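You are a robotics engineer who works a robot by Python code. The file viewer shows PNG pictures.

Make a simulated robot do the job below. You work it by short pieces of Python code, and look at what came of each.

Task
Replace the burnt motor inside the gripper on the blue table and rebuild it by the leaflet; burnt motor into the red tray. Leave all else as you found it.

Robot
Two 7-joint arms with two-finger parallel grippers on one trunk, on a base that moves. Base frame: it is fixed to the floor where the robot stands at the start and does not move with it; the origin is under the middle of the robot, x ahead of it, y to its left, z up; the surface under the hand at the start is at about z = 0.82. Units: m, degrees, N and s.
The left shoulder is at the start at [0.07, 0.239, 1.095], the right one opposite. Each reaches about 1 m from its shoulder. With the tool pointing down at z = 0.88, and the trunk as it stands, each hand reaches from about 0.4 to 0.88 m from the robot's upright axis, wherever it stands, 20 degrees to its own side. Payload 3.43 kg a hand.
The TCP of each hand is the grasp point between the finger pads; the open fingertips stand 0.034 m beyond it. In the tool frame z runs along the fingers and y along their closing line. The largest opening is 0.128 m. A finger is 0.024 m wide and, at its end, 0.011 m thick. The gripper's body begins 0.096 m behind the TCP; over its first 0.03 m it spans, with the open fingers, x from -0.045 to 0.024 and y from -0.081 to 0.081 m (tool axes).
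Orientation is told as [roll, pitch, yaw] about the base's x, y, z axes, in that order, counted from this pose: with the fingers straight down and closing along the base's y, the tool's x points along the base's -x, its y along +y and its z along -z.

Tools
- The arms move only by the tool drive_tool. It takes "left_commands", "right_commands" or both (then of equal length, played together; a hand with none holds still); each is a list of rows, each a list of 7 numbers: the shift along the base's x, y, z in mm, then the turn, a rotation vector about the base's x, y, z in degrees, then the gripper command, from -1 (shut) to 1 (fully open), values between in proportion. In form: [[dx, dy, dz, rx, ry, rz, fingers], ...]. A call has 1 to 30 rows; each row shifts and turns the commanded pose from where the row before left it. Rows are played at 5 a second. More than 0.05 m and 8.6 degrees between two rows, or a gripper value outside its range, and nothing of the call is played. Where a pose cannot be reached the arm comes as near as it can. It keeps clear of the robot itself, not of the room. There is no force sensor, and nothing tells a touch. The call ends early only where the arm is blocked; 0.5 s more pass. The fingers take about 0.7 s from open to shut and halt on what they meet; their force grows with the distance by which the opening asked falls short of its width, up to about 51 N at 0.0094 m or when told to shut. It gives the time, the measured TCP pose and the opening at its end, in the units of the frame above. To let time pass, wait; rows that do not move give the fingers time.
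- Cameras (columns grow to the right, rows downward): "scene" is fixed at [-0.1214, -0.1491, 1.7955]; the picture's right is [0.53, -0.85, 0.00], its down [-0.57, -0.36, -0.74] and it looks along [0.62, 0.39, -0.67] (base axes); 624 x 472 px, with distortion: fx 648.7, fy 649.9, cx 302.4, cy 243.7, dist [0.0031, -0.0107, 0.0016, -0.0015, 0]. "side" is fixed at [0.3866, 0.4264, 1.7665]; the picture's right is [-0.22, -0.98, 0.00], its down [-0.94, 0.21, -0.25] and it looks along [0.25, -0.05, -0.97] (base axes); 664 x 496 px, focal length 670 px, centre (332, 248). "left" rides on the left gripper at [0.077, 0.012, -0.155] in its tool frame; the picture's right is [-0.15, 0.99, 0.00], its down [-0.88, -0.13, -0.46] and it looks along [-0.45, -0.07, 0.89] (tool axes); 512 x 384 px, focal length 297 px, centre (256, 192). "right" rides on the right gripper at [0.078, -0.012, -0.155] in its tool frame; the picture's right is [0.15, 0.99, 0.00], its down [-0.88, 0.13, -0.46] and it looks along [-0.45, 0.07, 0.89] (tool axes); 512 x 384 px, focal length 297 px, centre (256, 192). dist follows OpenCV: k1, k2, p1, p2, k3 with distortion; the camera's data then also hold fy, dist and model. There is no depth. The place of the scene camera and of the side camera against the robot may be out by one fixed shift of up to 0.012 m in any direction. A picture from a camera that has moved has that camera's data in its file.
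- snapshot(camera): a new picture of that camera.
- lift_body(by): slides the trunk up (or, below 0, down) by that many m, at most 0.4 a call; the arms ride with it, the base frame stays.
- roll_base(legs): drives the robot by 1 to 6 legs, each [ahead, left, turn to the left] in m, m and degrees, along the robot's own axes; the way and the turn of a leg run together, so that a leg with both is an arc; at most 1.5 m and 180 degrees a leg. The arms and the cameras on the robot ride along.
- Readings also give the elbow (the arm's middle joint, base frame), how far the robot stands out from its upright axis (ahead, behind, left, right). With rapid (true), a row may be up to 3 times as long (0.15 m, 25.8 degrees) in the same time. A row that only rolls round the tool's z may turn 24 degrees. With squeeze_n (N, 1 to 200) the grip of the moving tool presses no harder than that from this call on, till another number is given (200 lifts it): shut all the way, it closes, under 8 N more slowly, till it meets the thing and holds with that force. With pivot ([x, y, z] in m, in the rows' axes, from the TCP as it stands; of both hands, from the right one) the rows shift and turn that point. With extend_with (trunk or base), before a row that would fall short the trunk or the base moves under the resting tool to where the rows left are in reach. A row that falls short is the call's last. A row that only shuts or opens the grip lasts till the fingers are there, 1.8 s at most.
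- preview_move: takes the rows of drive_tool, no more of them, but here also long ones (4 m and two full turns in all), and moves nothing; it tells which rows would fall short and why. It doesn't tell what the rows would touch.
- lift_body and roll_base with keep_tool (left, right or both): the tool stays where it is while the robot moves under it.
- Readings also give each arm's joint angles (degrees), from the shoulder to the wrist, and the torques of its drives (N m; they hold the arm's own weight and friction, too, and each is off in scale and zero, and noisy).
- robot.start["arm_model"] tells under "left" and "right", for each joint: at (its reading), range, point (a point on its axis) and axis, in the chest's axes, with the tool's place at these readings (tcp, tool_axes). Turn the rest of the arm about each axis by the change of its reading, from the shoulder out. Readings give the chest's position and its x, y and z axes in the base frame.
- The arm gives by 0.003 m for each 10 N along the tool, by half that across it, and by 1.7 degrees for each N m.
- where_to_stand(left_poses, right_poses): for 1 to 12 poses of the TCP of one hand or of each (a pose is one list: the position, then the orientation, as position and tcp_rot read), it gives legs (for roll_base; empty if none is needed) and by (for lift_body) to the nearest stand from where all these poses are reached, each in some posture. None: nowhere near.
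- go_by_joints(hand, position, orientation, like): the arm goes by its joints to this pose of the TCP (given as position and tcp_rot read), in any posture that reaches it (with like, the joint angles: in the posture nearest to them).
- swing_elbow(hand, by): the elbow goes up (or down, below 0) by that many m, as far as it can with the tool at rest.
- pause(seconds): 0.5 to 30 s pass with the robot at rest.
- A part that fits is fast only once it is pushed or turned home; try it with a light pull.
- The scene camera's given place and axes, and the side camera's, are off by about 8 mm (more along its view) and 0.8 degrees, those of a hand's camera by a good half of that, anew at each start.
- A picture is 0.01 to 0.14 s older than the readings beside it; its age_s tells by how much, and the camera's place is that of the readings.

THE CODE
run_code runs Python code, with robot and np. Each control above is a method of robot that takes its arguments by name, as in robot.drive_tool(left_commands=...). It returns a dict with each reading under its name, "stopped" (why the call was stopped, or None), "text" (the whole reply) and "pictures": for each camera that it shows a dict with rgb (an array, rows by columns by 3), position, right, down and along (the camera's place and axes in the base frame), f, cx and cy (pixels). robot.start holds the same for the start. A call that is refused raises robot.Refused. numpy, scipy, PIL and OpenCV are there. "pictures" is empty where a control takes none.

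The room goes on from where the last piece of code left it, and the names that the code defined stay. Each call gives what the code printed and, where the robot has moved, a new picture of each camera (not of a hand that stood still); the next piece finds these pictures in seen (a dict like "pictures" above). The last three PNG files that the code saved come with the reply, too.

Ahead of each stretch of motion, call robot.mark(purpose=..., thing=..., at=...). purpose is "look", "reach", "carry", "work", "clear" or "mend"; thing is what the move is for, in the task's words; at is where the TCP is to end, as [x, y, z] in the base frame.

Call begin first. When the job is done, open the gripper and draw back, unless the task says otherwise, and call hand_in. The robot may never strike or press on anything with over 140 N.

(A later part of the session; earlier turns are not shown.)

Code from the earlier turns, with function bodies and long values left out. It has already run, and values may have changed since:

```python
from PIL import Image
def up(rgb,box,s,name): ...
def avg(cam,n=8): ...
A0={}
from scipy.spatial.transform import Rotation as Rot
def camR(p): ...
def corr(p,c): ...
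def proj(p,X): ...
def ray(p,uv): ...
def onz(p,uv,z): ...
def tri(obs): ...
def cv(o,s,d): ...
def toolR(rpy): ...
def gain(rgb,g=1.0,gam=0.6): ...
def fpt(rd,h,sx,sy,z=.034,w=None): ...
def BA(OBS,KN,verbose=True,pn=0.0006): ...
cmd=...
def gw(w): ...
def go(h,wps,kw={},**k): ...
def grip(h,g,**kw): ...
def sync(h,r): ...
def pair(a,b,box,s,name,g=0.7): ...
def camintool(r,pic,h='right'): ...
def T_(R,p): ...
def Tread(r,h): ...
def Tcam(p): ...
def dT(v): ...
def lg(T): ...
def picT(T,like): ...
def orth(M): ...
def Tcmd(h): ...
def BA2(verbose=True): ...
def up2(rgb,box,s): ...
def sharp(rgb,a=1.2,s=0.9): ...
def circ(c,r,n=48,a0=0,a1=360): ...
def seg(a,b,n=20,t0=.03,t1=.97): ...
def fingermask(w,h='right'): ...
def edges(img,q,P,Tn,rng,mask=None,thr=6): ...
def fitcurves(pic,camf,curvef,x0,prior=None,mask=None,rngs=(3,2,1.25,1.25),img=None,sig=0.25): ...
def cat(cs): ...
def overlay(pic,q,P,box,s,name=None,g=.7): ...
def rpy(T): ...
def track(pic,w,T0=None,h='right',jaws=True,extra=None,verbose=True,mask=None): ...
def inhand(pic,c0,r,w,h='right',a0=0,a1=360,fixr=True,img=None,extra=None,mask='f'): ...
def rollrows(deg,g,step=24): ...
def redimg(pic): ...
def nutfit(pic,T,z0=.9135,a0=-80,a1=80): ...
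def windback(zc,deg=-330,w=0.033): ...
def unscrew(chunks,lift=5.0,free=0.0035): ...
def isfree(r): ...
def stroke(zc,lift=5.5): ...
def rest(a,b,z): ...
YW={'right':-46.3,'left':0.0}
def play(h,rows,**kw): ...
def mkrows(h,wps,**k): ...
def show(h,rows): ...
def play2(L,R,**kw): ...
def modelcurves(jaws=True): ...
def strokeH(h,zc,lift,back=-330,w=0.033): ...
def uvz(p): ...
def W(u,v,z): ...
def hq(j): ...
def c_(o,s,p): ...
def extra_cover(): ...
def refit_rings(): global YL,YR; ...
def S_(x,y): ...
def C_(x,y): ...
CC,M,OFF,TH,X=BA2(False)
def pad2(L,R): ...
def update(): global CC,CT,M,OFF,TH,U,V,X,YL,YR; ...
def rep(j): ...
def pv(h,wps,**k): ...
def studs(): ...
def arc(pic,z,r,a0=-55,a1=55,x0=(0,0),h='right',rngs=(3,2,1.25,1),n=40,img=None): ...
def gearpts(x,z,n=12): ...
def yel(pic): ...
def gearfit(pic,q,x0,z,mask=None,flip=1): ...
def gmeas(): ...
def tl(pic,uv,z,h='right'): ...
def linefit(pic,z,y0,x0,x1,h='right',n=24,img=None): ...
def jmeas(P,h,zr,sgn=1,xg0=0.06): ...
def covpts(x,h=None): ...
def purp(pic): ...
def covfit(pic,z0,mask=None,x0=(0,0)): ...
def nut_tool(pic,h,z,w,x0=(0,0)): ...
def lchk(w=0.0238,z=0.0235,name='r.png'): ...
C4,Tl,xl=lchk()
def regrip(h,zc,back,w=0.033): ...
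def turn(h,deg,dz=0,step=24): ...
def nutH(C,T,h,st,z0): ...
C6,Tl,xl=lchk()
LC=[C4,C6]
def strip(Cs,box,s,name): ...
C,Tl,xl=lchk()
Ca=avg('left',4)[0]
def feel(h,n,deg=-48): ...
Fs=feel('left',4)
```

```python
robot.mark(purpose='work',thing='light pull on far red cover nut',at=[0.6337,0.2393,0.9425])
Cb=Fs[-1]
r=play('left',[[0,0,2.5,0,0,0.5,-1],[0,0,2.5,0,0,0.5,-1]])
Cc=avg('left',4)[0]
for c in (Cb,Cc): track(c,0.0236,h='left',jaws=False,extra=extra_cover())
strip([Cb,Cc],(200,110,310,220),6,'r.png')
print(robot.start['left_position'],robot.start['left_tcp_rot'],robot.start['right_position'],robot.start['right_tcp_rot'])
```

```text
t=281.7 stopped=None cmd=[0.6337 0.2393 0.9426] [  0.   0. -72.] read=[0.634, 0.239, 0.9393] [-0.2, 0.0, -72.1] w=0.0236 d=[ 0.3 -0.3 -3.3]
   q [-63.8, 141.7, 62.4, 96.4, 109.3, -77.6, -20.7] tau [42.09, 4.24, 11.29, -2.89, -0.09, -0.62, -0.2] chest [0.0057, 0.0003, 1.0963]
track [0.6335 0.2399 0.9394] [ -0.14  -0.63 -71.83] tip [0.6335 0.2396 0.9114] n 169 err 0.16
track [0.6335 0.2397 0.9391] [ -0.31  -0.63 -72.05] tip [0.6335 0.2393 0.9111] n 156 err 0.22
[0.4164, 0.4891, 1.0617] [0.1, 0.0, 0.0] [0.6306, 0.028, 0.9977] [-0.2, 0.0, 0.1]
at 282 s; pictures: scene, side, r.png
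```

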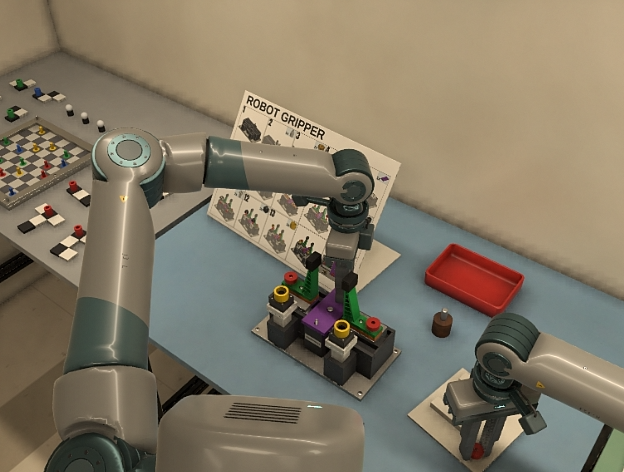

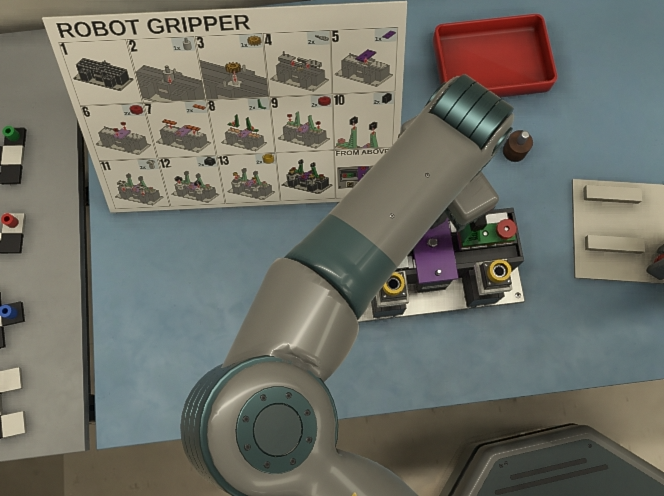

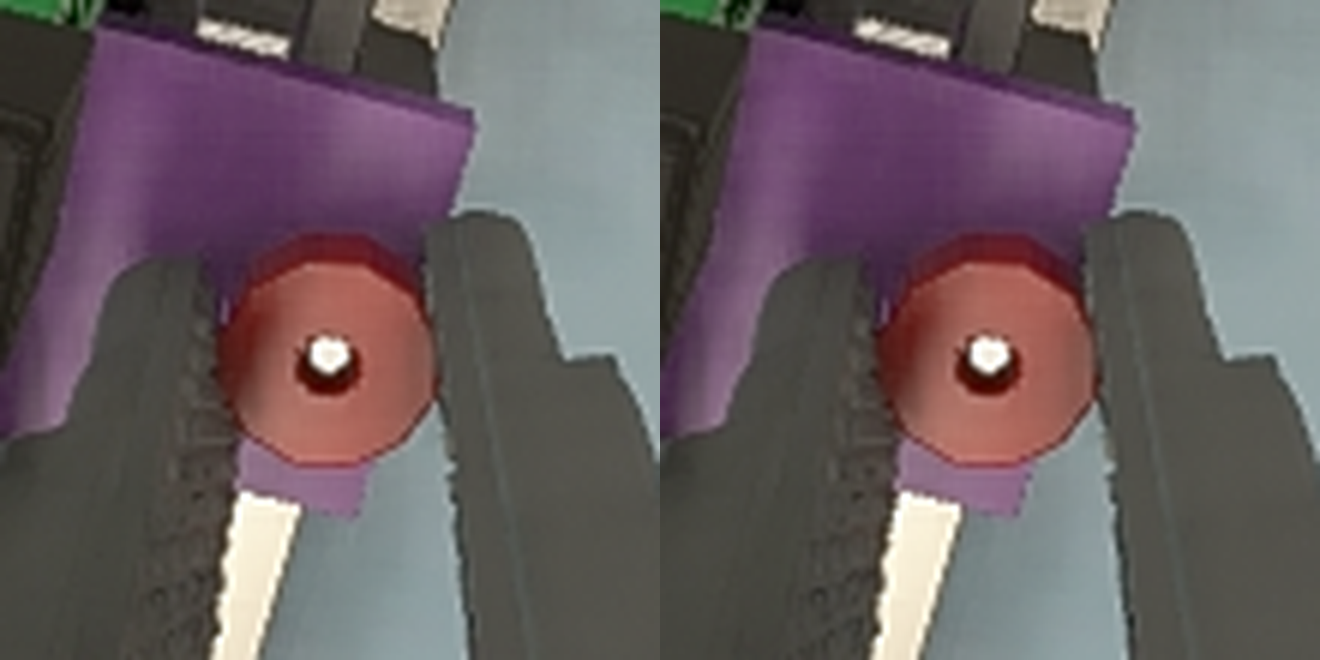

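```python
robot.mark(purpose='clear',thing='far red cover nut',at=[0.44,0.48,1.08])
g=gw(0.034)
r=play('left',[[0,0,-2.5,0,0,0,-1],[0,0,0,0,0,0,g]])
L=mkrows('left',[((0.6337,0.2393,1.085),None),((0.44,0.48,1.08),-60)],blend=0.025,g=1,gfrac=(0.55,1))
show('left',L); print(robot.preview_move(left_commands=L)['text'])
r=play('left',L)
R=mkrows('right',[((0.5068,-0.0821,0.94),None),((0.518,0.03,1.08),52),((0.5488,0.2472,1.08),62),((0.5488,0.2472,0.965),66)],blend=0.03)
show('right',R); print(robot.preview_move(right_commands=R)['text'])
S=avg('side',5)[0]; pair(A0['side']['rgb'],S['rgb'],(325,185,535,330),3.6,'s.png')
```

```text
t=282.6 stopped=None cmd=[0.6337 0.2393 0.9401] [  0.   0. -72.] read=[0.6343, 0.2393, 0.9423] [-0.2, -0.1, -72.0] w=0.0337 d=[ 0.6 -0.   2.2]
   q [-63.7, 141.8, 62.4, 96.0, 109.6, -77.8, -20.9] tau [33.06, 5.32, 8.29, -2.04, 0.16, -0.24, -0.12] chest [0.0049, -0.0006, 1.0963]
[[  0.634   0.239   0.961 -72.   ]
 [  0.634   0.239   0.998 -72.   ]
 [  0.634   0.239   1.035 -72.   ]
 [  0.632   0.241   1.072 -71.914]
 [  0.612   0.266   1.084 -70.655]
 [  0.589   0.295   1.084 -69.206]
 [  0.565   0.324   1.083 -67.756]
 [  0.542   0.354   1.083 -66.306]
 [  0.518   0.383   1.082 -64.857]
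 [  0.495   0.412   1.081 -63.407]
 [  0.472   0.441   1.081 -61.957]
 [  0.448   0.47    1.08  -60.507]
 [  0.44    0.48    1.08  -60.   ]]
every row is in reach
t=285.6 stopped=None cmd=[0.44 0.48 1.08] [  0.   0. -60.] read=[0.4412, 0.4784, 1.0822] [-0.3, -0.1, -60.1] w=0.1279 d=[ 1.2 -1.6  2.2]
   q [-33.9, 105.5, 60.7, 110.9, 112.3, -108.4, -23.5] tau [17.24, 22.25, 7.6, -1.97, 0.1, -0.33, -0.14] chest [0.0045, 0.0006, 1.0947]
[[ 0.507 -0.082  0.881 43.7  ]
 [ 0.507 -0.082  0.92  43.741]
 [ 0.508 -0.069  0.956 44.68 ]
 [ 0.51  -0.045  0.986 46.437]
 [ 0.513 -0.021  1.016 48.225]
 [ 0.515  0.003  1.046 50.014]
 [ 0.518  0.031  1.073 51.878]
 [ 0.523  0.068  1.08  53.749]
 [ 0.529  0.106  1.08  55.514]
 [ 0.534  0.145  1.08  57.279]
 [ 0.54   0.183  1.08  59.045]
 [ 0.545  0.221  1.08  60.818]
 [ 0.549  0.247  1.056 62.817]
 [ 0.549  0.247  1.017 64.182]
 [ 0.549  0.247  0.979 65.529]
 [ 0.549  0.247  0.965 66.   ]]
every row is in reach
at 286 s; pictures: scene, left, side, s.png
```

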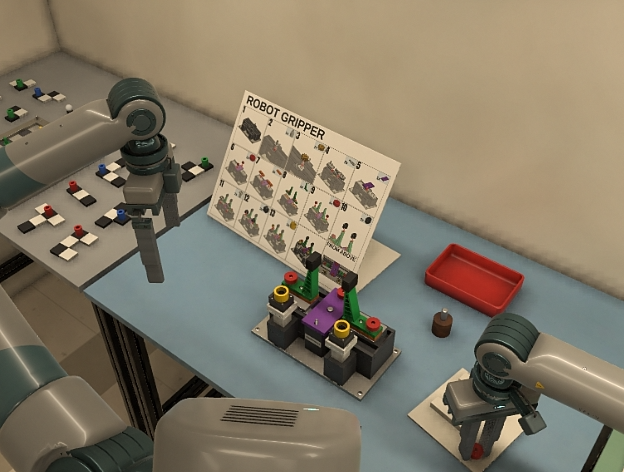

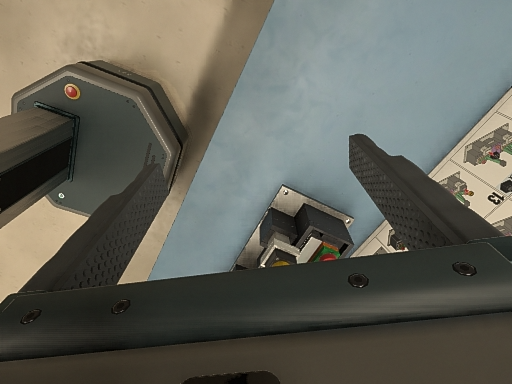

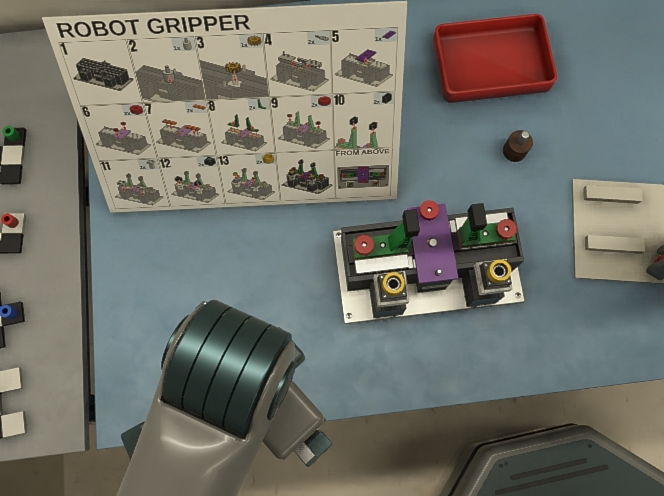

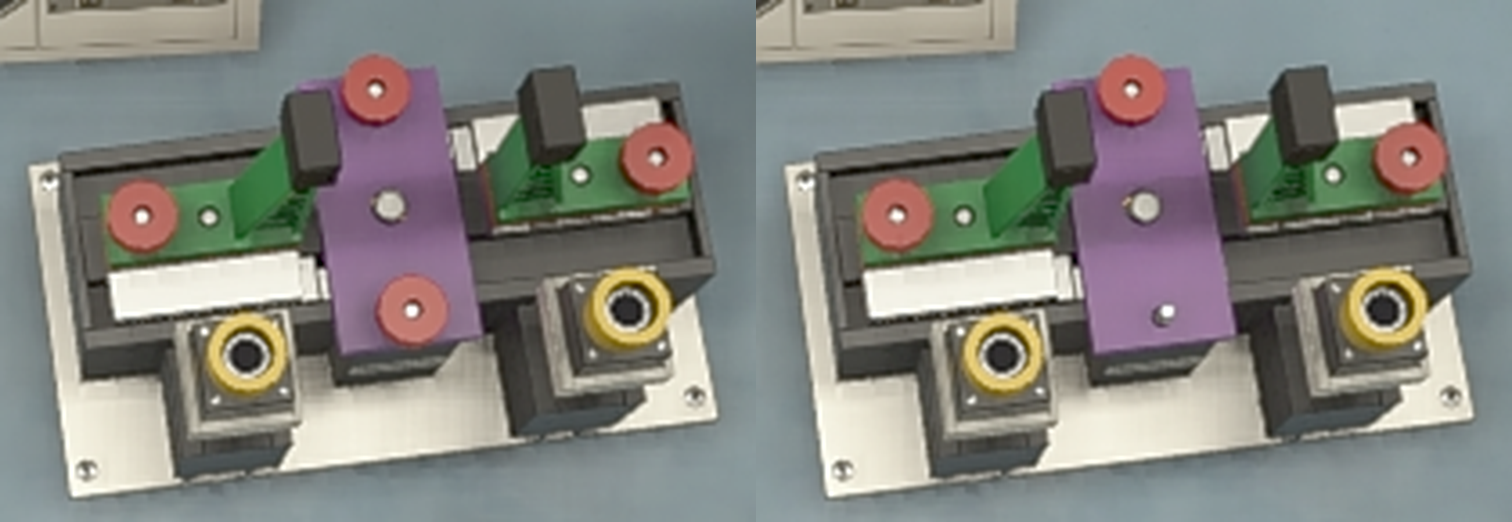

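```python
robot.mark(purpose='carry',thing='near red cover nut to its stud',at=[0.5491,0.2476,0.942])
R=mkrows('right',[((0.5068,-0.0821,0.94),None),((0.518,0.03,1.08),52),((0.5491,0.2475,1.08),62),((0.5491,0.2475,0.956),66)],blend=0.03)
r=play('right',R)
def rchk(w=0.0227,z=0.025,name='r.png'):
    C=avg('right',6)[0]
    T=track(C,w,h='right',jaws=False,extra=cat([extra_cover(),circ(X['stF'],.0022,10)]))
    x=nut_tool(C,'right',z,w)
    nw=(T@[x[0],x[1],z,1])[:3]; print('nut top world',nw,uvz(nw),'stN',uvz(X['stN']))
    up(C['rgb'],(190,90,330,210),7,name); return C,T,x
D1,Tr,xr=rchk()
```

```text
t=289.5 stopped=None cmd=[0.5491 0.2475 0.956 ] [ 0.  0. 66.] read=[0.5496, 0.2495, 0.9563] [0.2, 0.1, 66.1] w=0.0227 d=[0.5 2.  0.3]
   q [100.8, -18.1, -87.9, 62.6, -80.3, 93.4, -165.2] tau [22.78, 2.11, 9.93, -4.27, -0.59, 0.02, 0.06] chest [0.0044, 0.0022, 1.0936]
track [0.549  0.2497 0.9556] [ 0.01  0.46 66.08] tip [0.5489 0.2495 0.9276] n 110 err 0.13
nut in tool [0.55 1.3 ] 24 0.23
nut top world [0.5475 0.2496 0.9306] [-45.1   2.  930.6] stN [-41.7   0.  910.1]
at 289 s; pictures: scene, right, side, r.png
```

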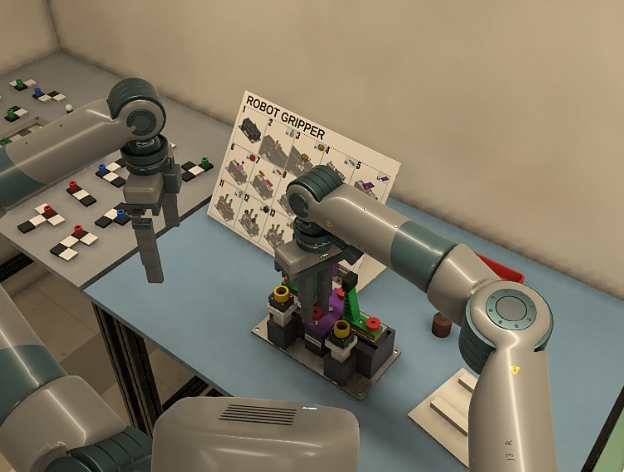

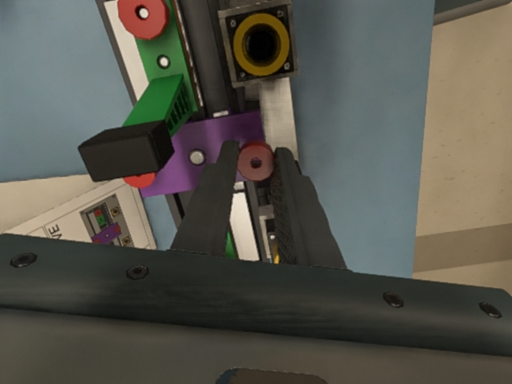

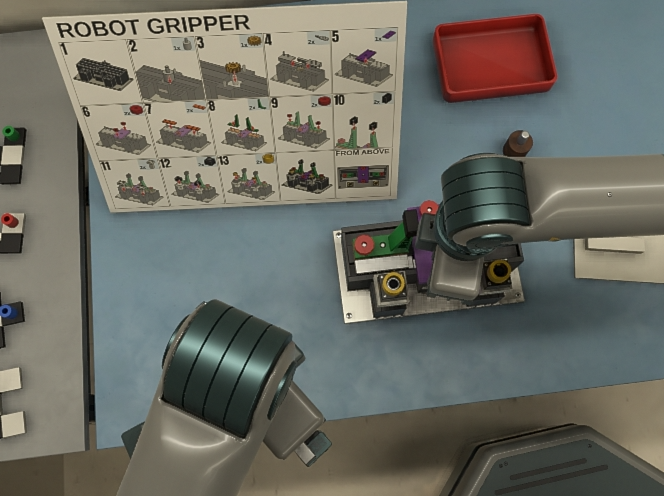

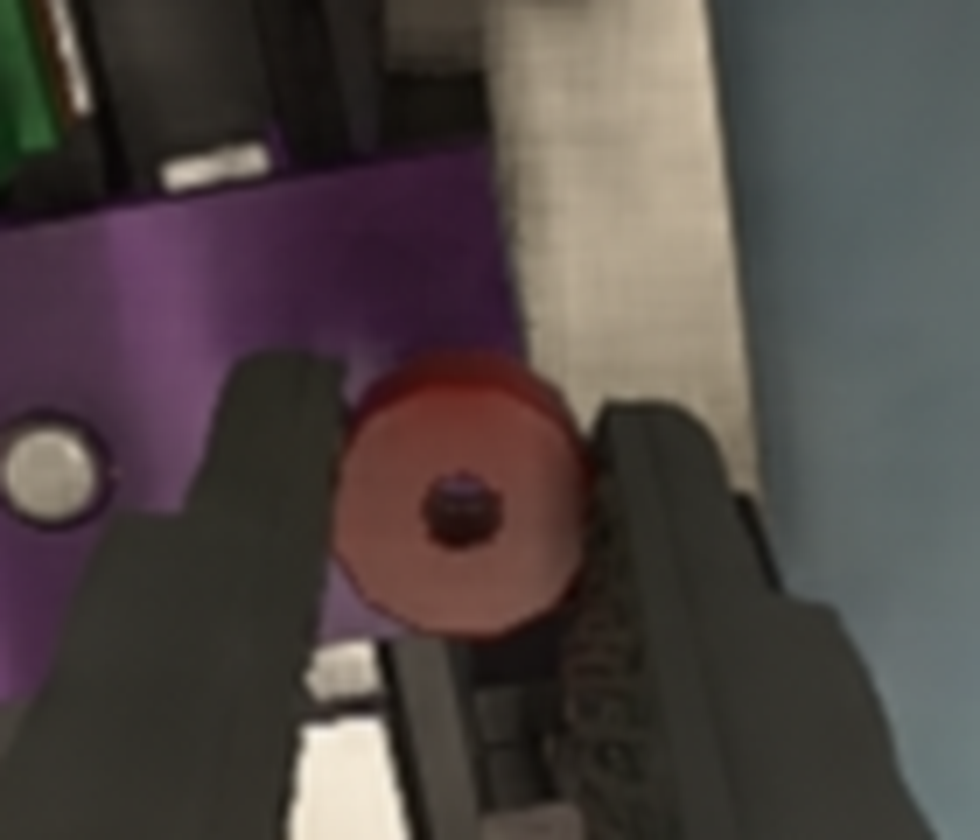

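```python
NR=np.array([0.0012,0.0001,0.025,1])
def rchk2(w=0.0227,name='r.png'):
    C=avg('right',6)[0]
    T=track(C,w,h='right',jaws=False,extra=cat([extra_cover(),circ(X['stF'],.0022,10)]))
    nw=(T@NR)[:3]; print('nut top world',nw,uvz(nw),'stN',uvz(X['stN']))
    up(C['rgb'],(190,90,330,210),7,name); return C,T
r=play('right',[[0.6,-0.3,-2,0,0,0,-1],[0.5,-0.2,-2,0,0,0,-1],[0,0,-2,0,0,0,-1]])
D2,Tr=rchk2()
```

```text
t=290.4 stopped=None cmd=[0.5502 0.247  0.95  ] [ 0.  0. 66.] read=[0.5503, 0.2494, 0.9514] [0.1, 0.1, 66.0] w=0.0227 d=[0.1 2.4 1.4]
   q [100.3, -18.0, -88.3, 62.4, -80.6, 93.1, -165.4] tau [23.48, 2.63, 11.03, -3.85, -0.53, -0.17, 0.03] chest [0.0044, 0.0022, 1.0936]
track [0.5514 0.2488 0.9503] [ 0.16  0.34 65.75] tip [0.5513 0.2487 0.9223] n 115 err 0.13
nut top world [0.5507 0.2477 0.9253] [-41.7   0.4 925.3] stN [-41.7   0.  910.1]
at 290 s; pictures: scene, right, side, r.png
```

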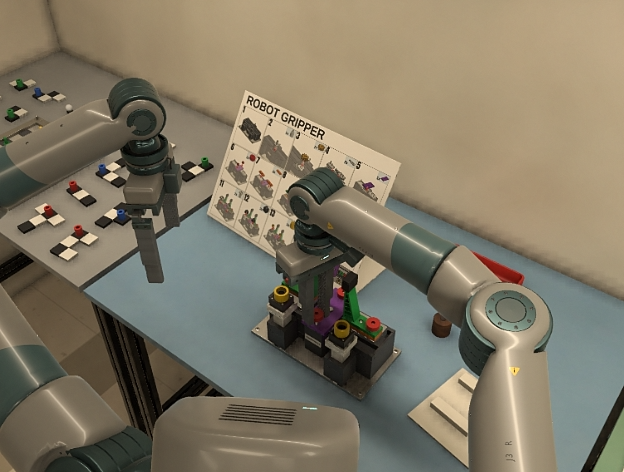

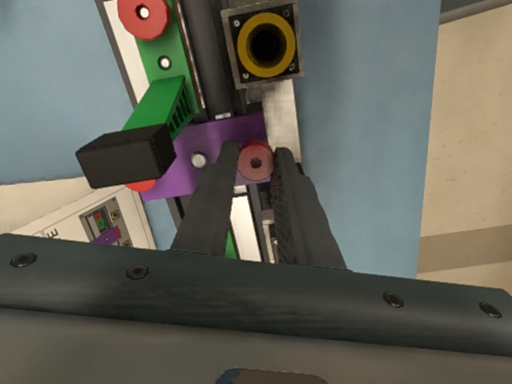

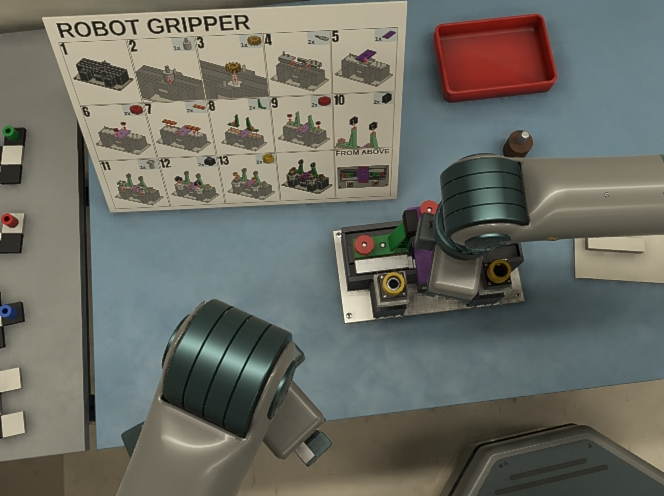

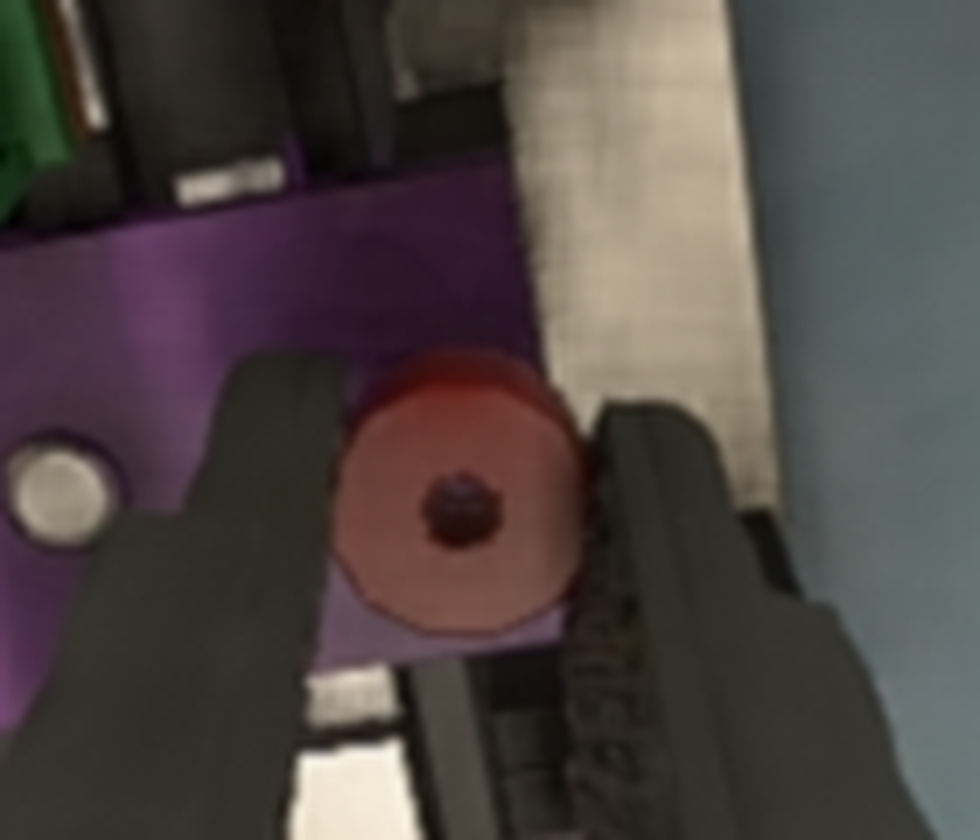

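```python
r=play('right',[[-0.2,0,-1.7,0,0,0,-1]]*2+[[0,0,-1.7,0,0,0,-1]]*4)
D3,Tr=rchk2()
```

```text
t=292.0 stopped=None cmd=[0.5498 0.247  0.9398] [ 0.  0. 66.] read=[0.5527, 0.2501, 0.9409] [0.1, 0.1, 66.1] w=0.0227 d=[2.9 3.1 1.1]
   q [99.5, -17.9, -88.9, 62.9, -81.2, 92.3, -165.2] tau [23.71, 1.8, 9.16, -4.48, -0.88, 0.23, -0.1] chest [0.0046, 0.0026, 1.0935]
track [0.5519 0.2491 0.9398] [-0.01  0.42 65.97] tip [0.5518 0.249  0.9118] n 121 err 0.13
nut top world [0.5512 0.2479 0.9148] [-41.3   0.7 914.8] stN [-41.7   0.  910.1]
at 292 s; pictures: scene, right, side, r.png
```

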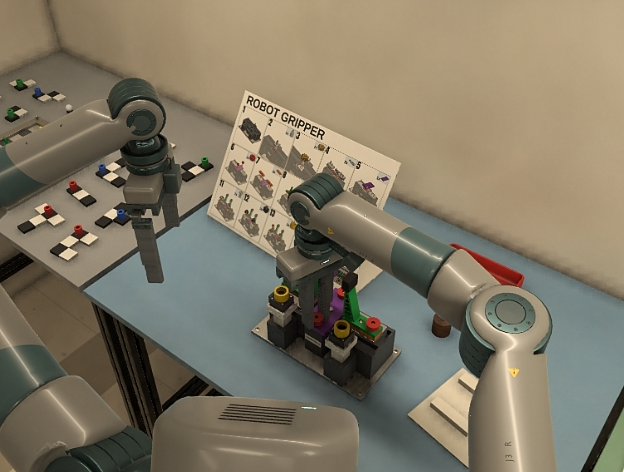

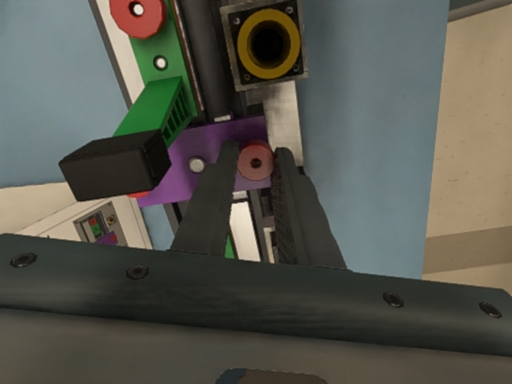

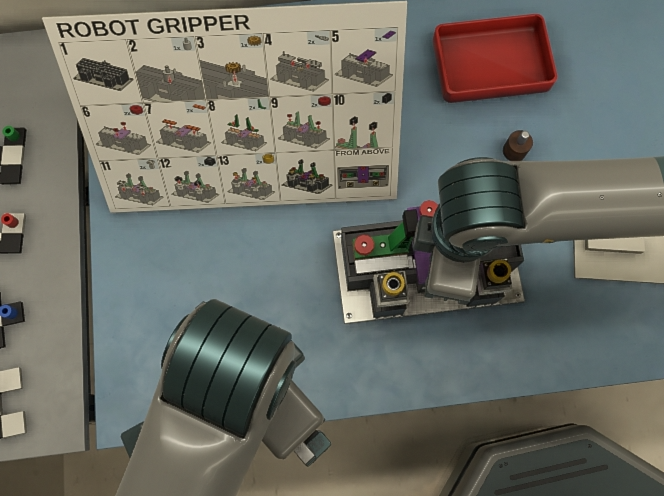

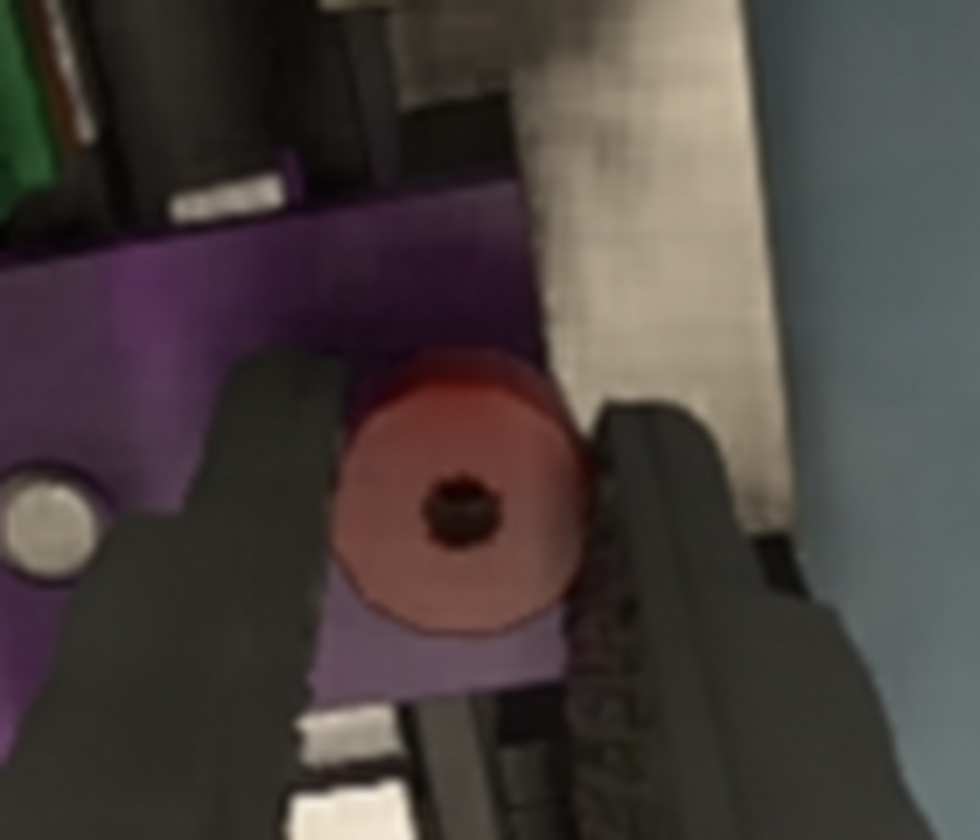

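```python
r=play('right',[[-0.2,-0.1,-1.1,0,0,0,-1]]*2)
D4,Tr=rchk2()
strip([D2,D3,D4],(230,132,284,190),8,'r.png')
```

```text
t=292.5 stopped=None cmd=[0.5494 0.2468 0.9376] [ 0.  0. 66.] read=[0.5527, 0.2501, 0.9409] [0.1, 0.0, 66.1] w=0.0227 d=[3.3 3.3 3.3]
   q [99.4, -17.9, -88.9, 62.9, -81.3, 92.3, -165.2] tau [21.49, 2.39, 9.4, -4.86, -0.64, 0.51, 0.01] chest [0.0042, 0.0025, 1.0937]
track [0.5518 0.2491 0.9398] [-0.01  0.35 65.95] tip [0.5518 0.249  0.9118] n 120 err 0.14
nut top world [0.5512 0.2479 0.9148] [-41.3   0.7 914.8] stN [-41.7   0.  910.1]
at 293 s; pictures: scene, side, r.png
```

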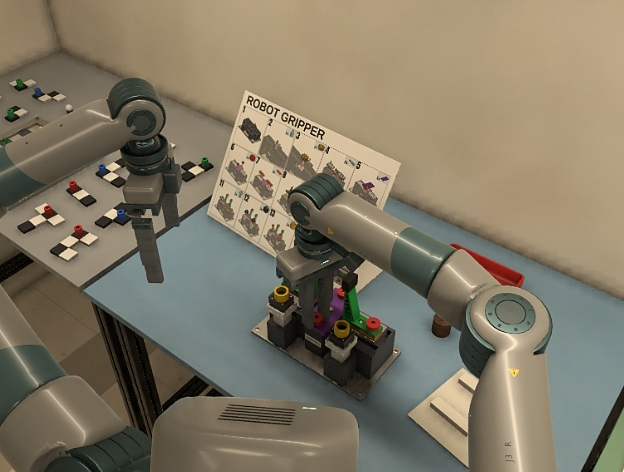

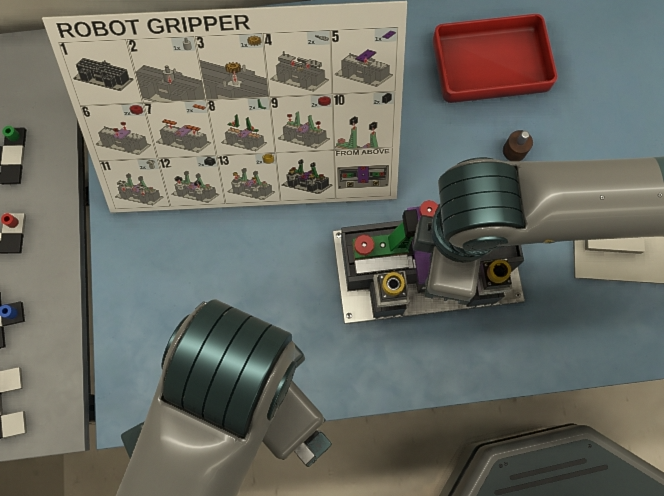

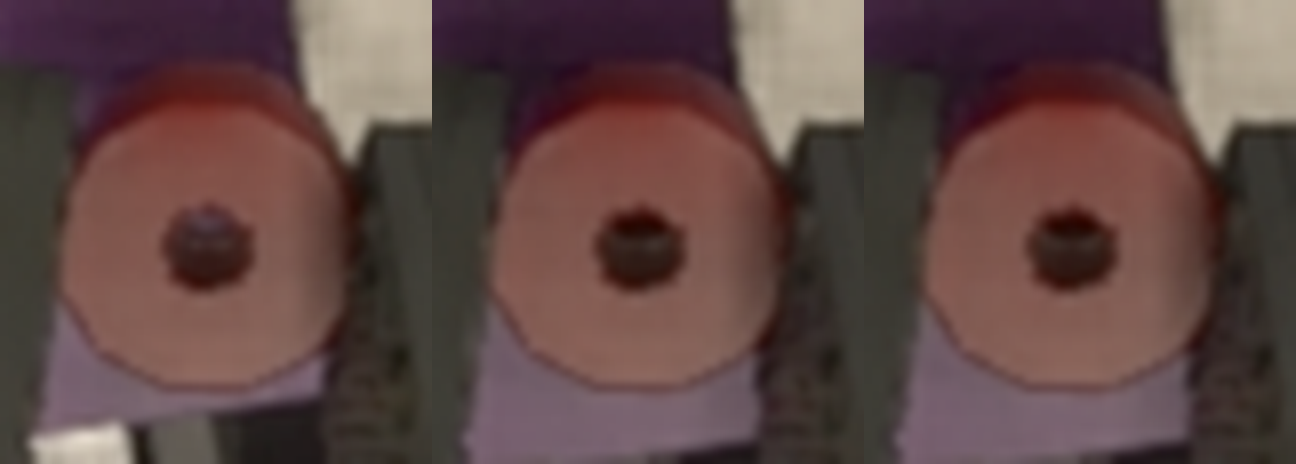

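```python
robot.mark(purpose='work',thing='screw near red cover nut on',at=[0.5488,0.2465,0.937])
piv=np.array([-0.0008,-0.0015,0]); p0=cmd['right']['p'].copy()
rows=rollrows(-330,-1)
print(robot.preview_move(right_commands=rows)['text'])
try:
    r=play('right',rows,pivot=[float(v) for v in piv])
    cmd['right']['p']=p0+piv+Rot.from_euler('z',-330,degrees=True).apply(-piv)
    print('pivot ok',cmd['right']['p'])
except robot.Refused as e:
    print('refused',e)
```

```text
every row is in reach
t=296.0 stopped=None cmd=[0.5494 0.2468 0.9376] [ 0.  0. 96.] read=[0.5496, 0.2494, 0.9393] [0.2, -0.3, 96.0] w=0.0227 d=[0.2 2.6 1.7]
   q [116.3, -21.0, -115.2, 63.7, -50.8, 72.7, 156.7] tau [21.15, 7.28, 5.07, -7.29, -0.62, 0.8, 0.03] chest [0.0035, 0.0034, 1.0957]
pivot ok [0.5485 0.247  0.9376]
at 296 s; pictures: scene, right, side
```

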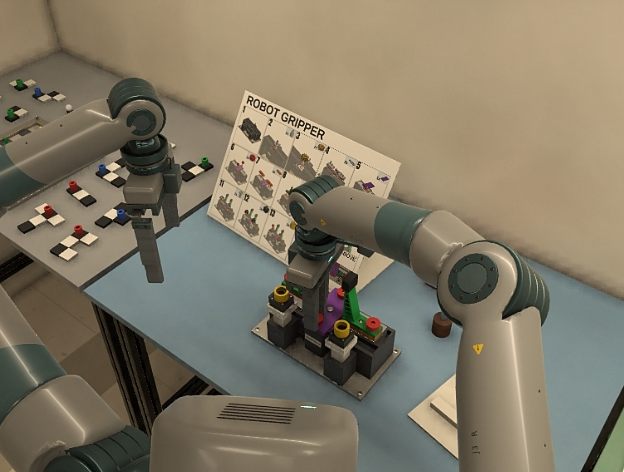

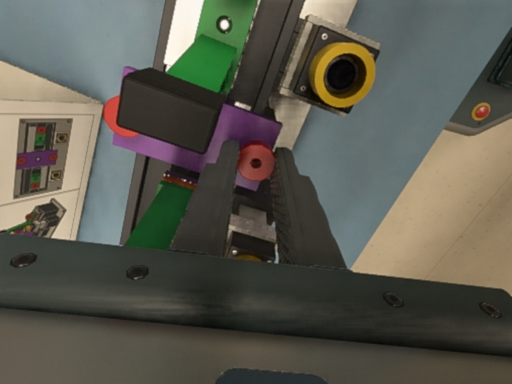

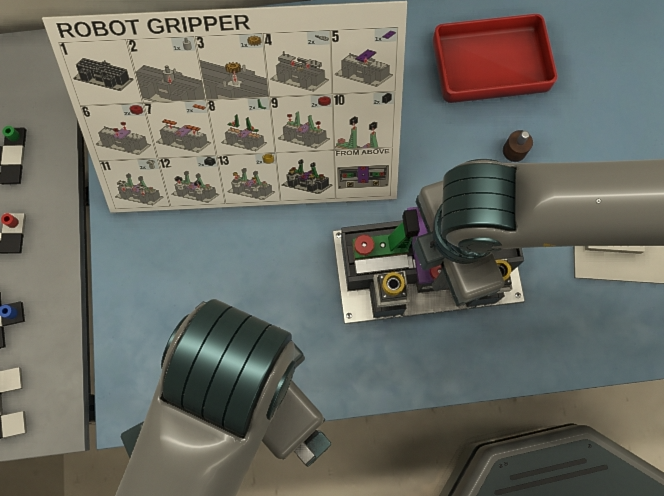

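```python
D5=avg('right',4)[0]; track(D5,0.0227,h='right',jaws=False,extra=extra_cover())
g=gw(0.033); d=(np.array([0.5489,0.2464,0.9388])-cmd['right']['p'])*1000
rows=[[0,0,d[2],0,0,0,g],[d[0],d[1],0,0,0,0,g]]+rollrows(330,g)+[[0,0,0,0,0,0,-1]]
print(robot.preview_move(right_commands=rows)['text'])
r=play('right',rows)
D6,Tr=rchk2()
RC=[D4,D6]
strip(RC,(230,132,284,190),8,'r.png')
```

```text
track [0.5506 0.2491 0.9392] [ 0.14  0.21 96.05] tip [0.5506 0.249  0.9112] n 124 err 0.24
every row is in reach
t=300.0 stopped=None cmd=[0.5489 0.2464 0.9388] [ 0.  0. 66.] read=[0.5503, 0.2469, 0.9393] [0.0, 0.3, 66.1] w=0.0241 d=[1.4 0.5 0.5]
   q [98.8, -17.7, -88.4, 63.4, -82.1, 92.8, -165.1] tau [23.76, 0.5, 11.26, -4.47, -0.6, -0.63, -0.04] chest [0.0046, 0.0036, 1.0956]
track [0.551  0.2471 0.939 ] [-0.02  0.52 66.09] tip [0.5509 0.2469 0.911 ] n 117 err 0.16
nut top world [0.5503 0.2459 0.914 ] [-41.9  -1.4 914. ] stN [-41.7   0.  910.1]
at 300 s; pictures: scene, right, side, r.png
```

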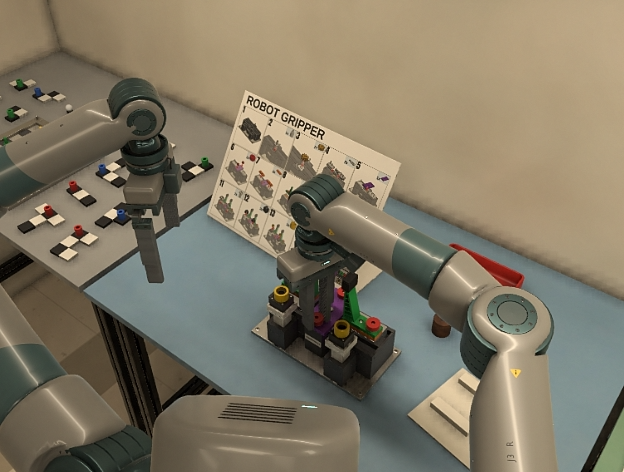

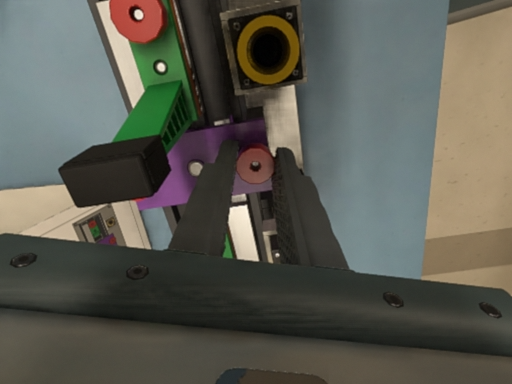

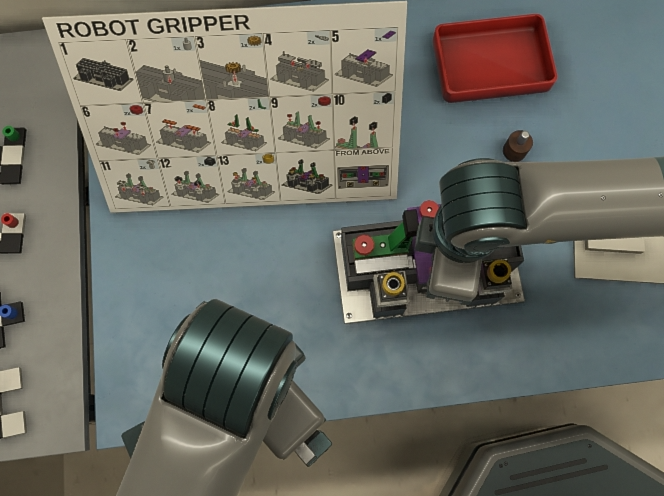

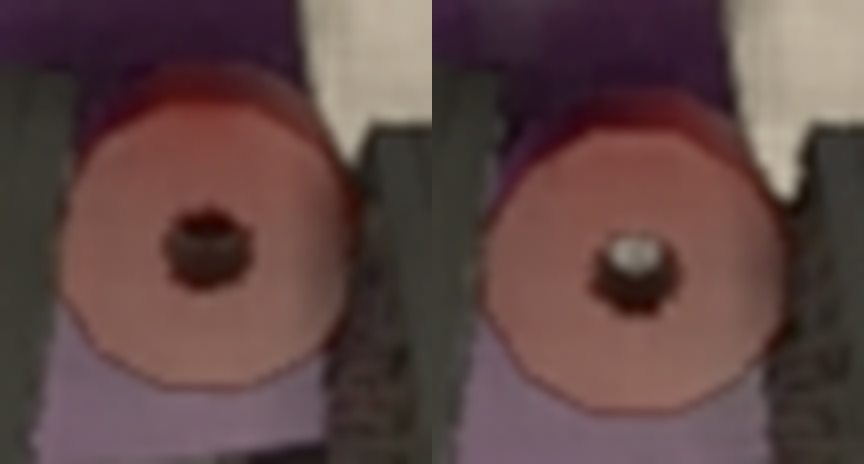

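```python
for i in range(3):
    r=turn('right',-330,-1.2)
    lag=(r['right_tcp_rot'][2]-YW['right']+180)%360-180; t=r['right_joint torques'][6]
    print('lag',lag,'tau',t)
    if lag>0.6 or abs(t)>0.45: print('TIGHT?'); break
    r=regrip('right',0.9386,330)
    RC.append(avg('right',5)[0])
strip(RC,(230,132,284,190),5.5,'r.png')
```

```text
t=303.8 stopped=None cmd=[0.5489 0.2464 0.9376] [ 0.  0. 96.] read=[0.5503, 0.2482, 0.9373] [0.1, 0.0, 95.6] w=0.0241 d=[ 1.4  1.8 -0.3]
   q [116.2, -21.1, -115.0, 63.5, -51.1, 73.3, 157.1] tau [22.13, 5.47, 9.48, -7.6, -0.61, -0.92, 0.05] chest [0.0041, 0.0024, 1.0934]
lag -0.3999999999998636 tau 0.05
t=307.8 stopped=None cmd=[0.5489 0.2464 0.9386] [ 0.  0. 66.] read=[0.5498, 0.2476, 0.9391] [0.1, 0.0, 66.2] w=0.0241 d=[0.9 1.2 0.5]
   q [98.9, -17.6, -88.3, 63.6, -82.0, 92.6, -164.9] tau [23.77, -0.15, 10.5, -4.08, -0.54, -0.51, -0.08] chest [0.0043, 0.0011, 1.0944]
t=311.5 stopped=None cmd=[0.5489 0.2464 0.9374] [ 0.  0. 96.] read=[0.5521, 0.2476, 0.9389] [0.2, -0.1, 95.7] w=0.0241 d=[3.2 1.2 1.5]
   q [115.4, -20.8, -114.3, 63.5, -52.2, 73.8, 157.4] tau [21.84, 6.25, 8.07, -8.1, -0.63, -0.62, 0.04] chest [0.0043, 0.0016, 1.0966]
lag -0.29999999999984084 tau 0.04
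t=315.5 stopped=None cmd=[0.5489 0.2464 0.9386] [ 0.  0. 66.] read=[0.5521, 0.2471, 0.9394] [0.2, 0.1, 66.2] w=0.0228 d=[3.2 0.7 0.8]
   q [98.4, -17.6, -87.9, 63.5, -82.6, 93.0, -165.0] tau [23.64, 1.69, 10.38, -4.75, -0.77, -0.6, -0.11] chest [0.0045, 0.0014, 1.0967]
t=319.2 stopped=None cmd=[0.5489 0.2464 0.9374] [ 0.  0. 96.] read=[0.5521, 0.2472, 0.9384] [0.1, 0.1, 95.7] w=0.0228 d=[3.2 0.8 1. ]
   q [115.0, -20.7, -113.6, 63.5, -53.2, 74.1, 157.8] tau [20.64, 3.21, 9.62, -7.48, -0.22, -1.53, -0.04] chest [0.0037, 0.0009, 1.0962]
lag -0.29999999999984084 tau -0.04
t=323.6 stopped=None cmd=[0.5489 0.2464 0.9386] [ 0.  0. 66.] read=[0.5498, 0.2488, 0.9394] [0.0, 0.0, 66.0] w=0.024 d=[0.9 2.4 0.8]
   q [98.4, -17.6, -87.8, 63.7, -82.9, 92.9, -164.7] tau [24.56, 2.68, 10.91, -3.82, -0.32, 0.08, 0.04] chest [0.0047, 0.0029, 1.0953]
at 324 s; pictures: scene, side, r.png
```

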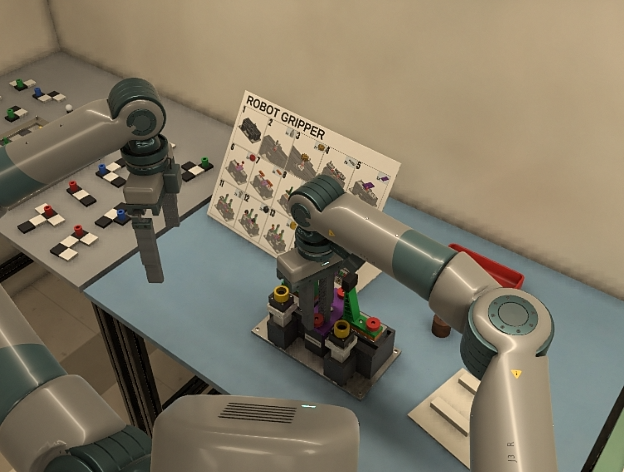

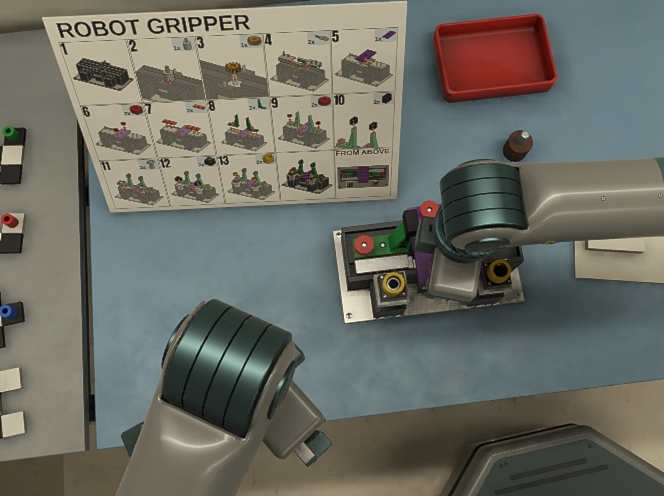

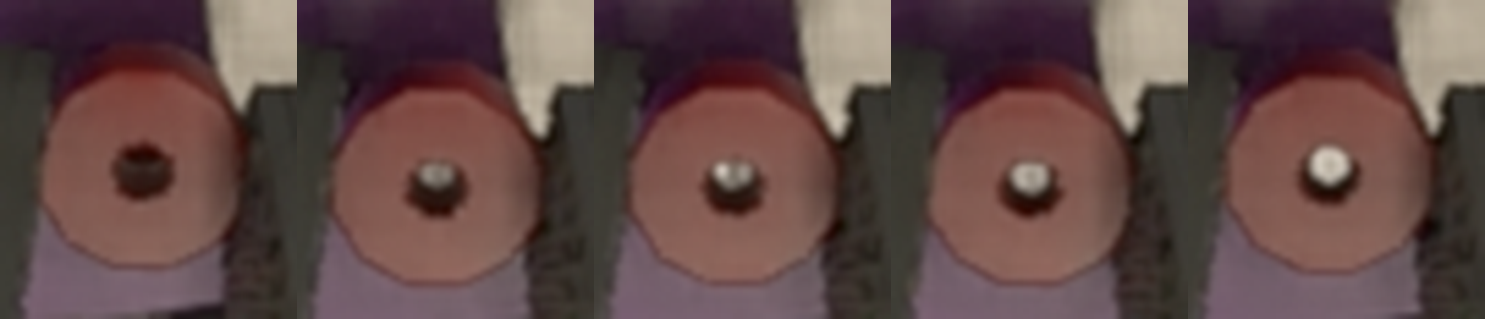

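```python
r=turn('right',-96,-0.8)
lag=(r['right_tcp_rot'][2]-YW['right']+180)%360-180; t=r['right_joint torques'][6]; print('lag',lag,'tau',t)
Ga=avg('right',3)[0]
Gs=[]
if lag<0.6 and abs(t)<0.45: Gs=feel('right',4)
strip([Ga]+Gs,(230,132,284,190),5.5,'r.png')
```

```text
t=325.3 stopped=None cmd=[0.5489 0.2464 0.9378] [  0.   0. -30.] read=[0.5512, 0.2466, 0.9383] [0.1, -0.2, -30.1] w=0.024 d=[2.3 0.2 0.5]
   q [101.1, -17.6, -92.3, 63.9, -78.3, 89.5, -69.0] tau [24.02, -0.99, 12.12, -3.63, 0.27, -0.88, 0.04] chest [0.005, 0.0009, 1.098]
lag -0.09999999999982379 tau 0.04
t=326.4 stopped=None cmd=[0.5489 0.2464 0.9378] [  0.   0. -78.] read=[0.5499, 0.2474, 0.9381] [-0.3, 0.1, -77.7] w=0.0229 d=[1.  1.  0.3]
   q [102.5, -17.7, -94.5, 63.6, -75.5, 87.8, -22.1] tau [24.67, 3.97, 10.65, -6.35, -0.98, -0.39, 0.17] chest [0.003, 0.0027, 1.0982]
   -> yaw -78.0 lag 0.3 tau7 0.17 w 0.0229
t=327.4 stopped=None cmd=[0.5489 0.2464 0.9378] [   0.    0. -126.] read=[0.5494, 0.248, 0.9388] [-0.2, -0.1, -124.7] w=0.0228 d=[0.5 1.6 1. ]
   q [105.4, -17.8, -98.6, 63.8, -70.9, 84.6, 24.0] tau [22.5, 3.44, 10.08, -6.37, -0.39, 0.08, 0.59] chest [0.0038, 0.0024, 1.0955]
   -> yaw -126.0 lag 1.3 tau7 0.59 w 0.0228
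TIGHT?
at 327 s; pictures: scene, right, side, r.png
```

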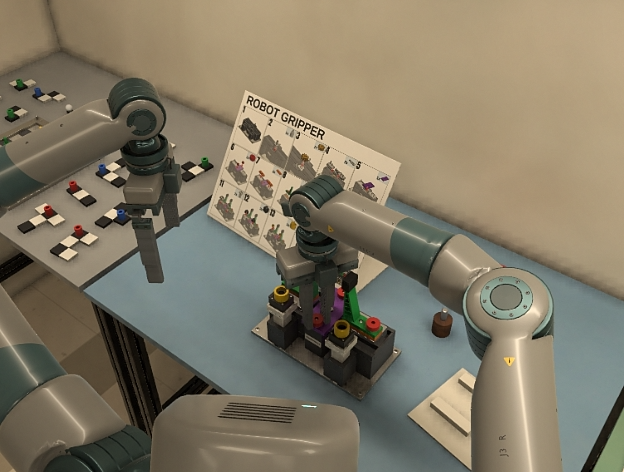

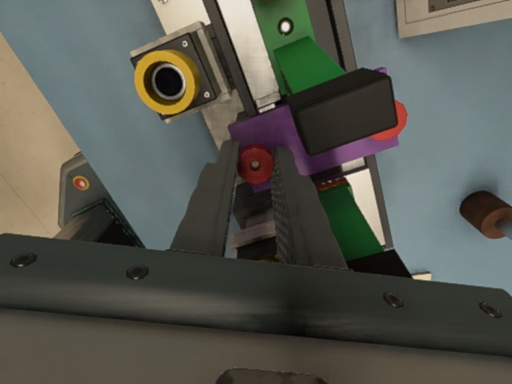

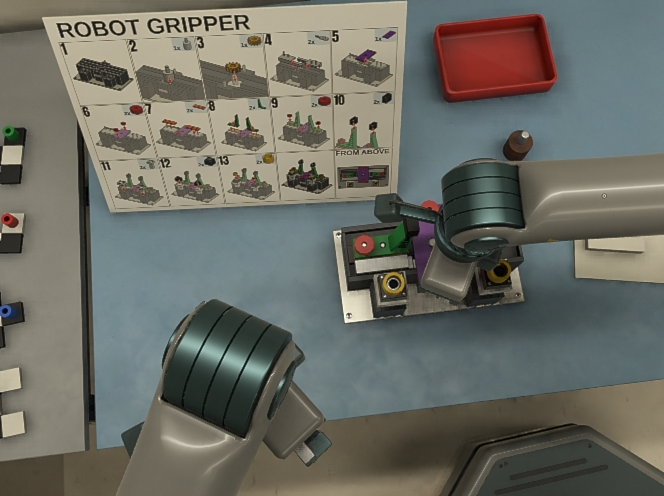

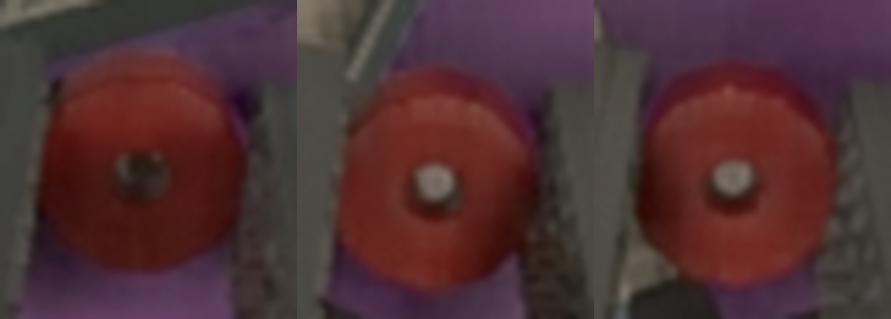

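```python
r=turn('right',-10)
Gb=avg('right',5)[0]
robot.mark(purpose='work',thing='light pull on near red cover nut',at=[0.5489,0.2464,0.942])
r=play('right',[[0,0,2.3,0,0,0.6,-1],[0,0,2.2,0,0,0.6,-1]])
Gc=avg('right',5)[0]
for c in (Gs[-1],Gb,Gc): track(c,0.0236,h='right',jaws=False,extra=extra_cover())
strip([Gs[-1],Gb,Gc],(225,128,290,195),7,'r.png')
```

```text
t=328.3 stopped=None cmd=[0.5489 0.2464 0.9378] [   0.    0. -136.] read=[0.549, 0.2477, 0.9388] [-0.2, -0.2, -135.3] w=0.0232 d=[0.1 1.3 1. ]
   q [105.9, -17.9, -99.3, 63.9, -70.0, 84.1, 34.4] tau [25.1, 2.99, 11.25, -6.59, -0.33, -0.24, 0.52] chest [0.004, 0.0022, 1.0955]
t=329.0 stopped=None cmd=[0.5489 0.2464 0.9423] [   0.     0.  -134.8] read=[0.5491, 0.2478, 0.9389] [0.1, -0.2, -134.8] w=0.0232 d=[ 0.2  1.4 -3.4]
   q [106.0, -17.9, -99.3, 64.0, -70.1, 84.1, 34.2] tau [29.96, 5.3, 14.35, -7.76, -0.84, -0.74, -0.08] chest [0.0052, 0.0018, 1.0959]
track [0.5508 0.2475 0.9387] [  -0.1    -0.74 -124.75] tip [0.5506 0.2472 0.9107] n 117 err 0.22
track [0.5505 0.2472 0.939 ] [  -0.3    -0.33 -135.62] tip [0.5503 0.2472 0.911 ] n 107 err 0.15
track [0.5505 0.2473 0.939 ] [  -0.14   -0.35 -135.27] tip [0.5503 0.2472 0.911 ] n 110 err 0.16
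at 329 s; pictures: scene, right, side, r.png
```

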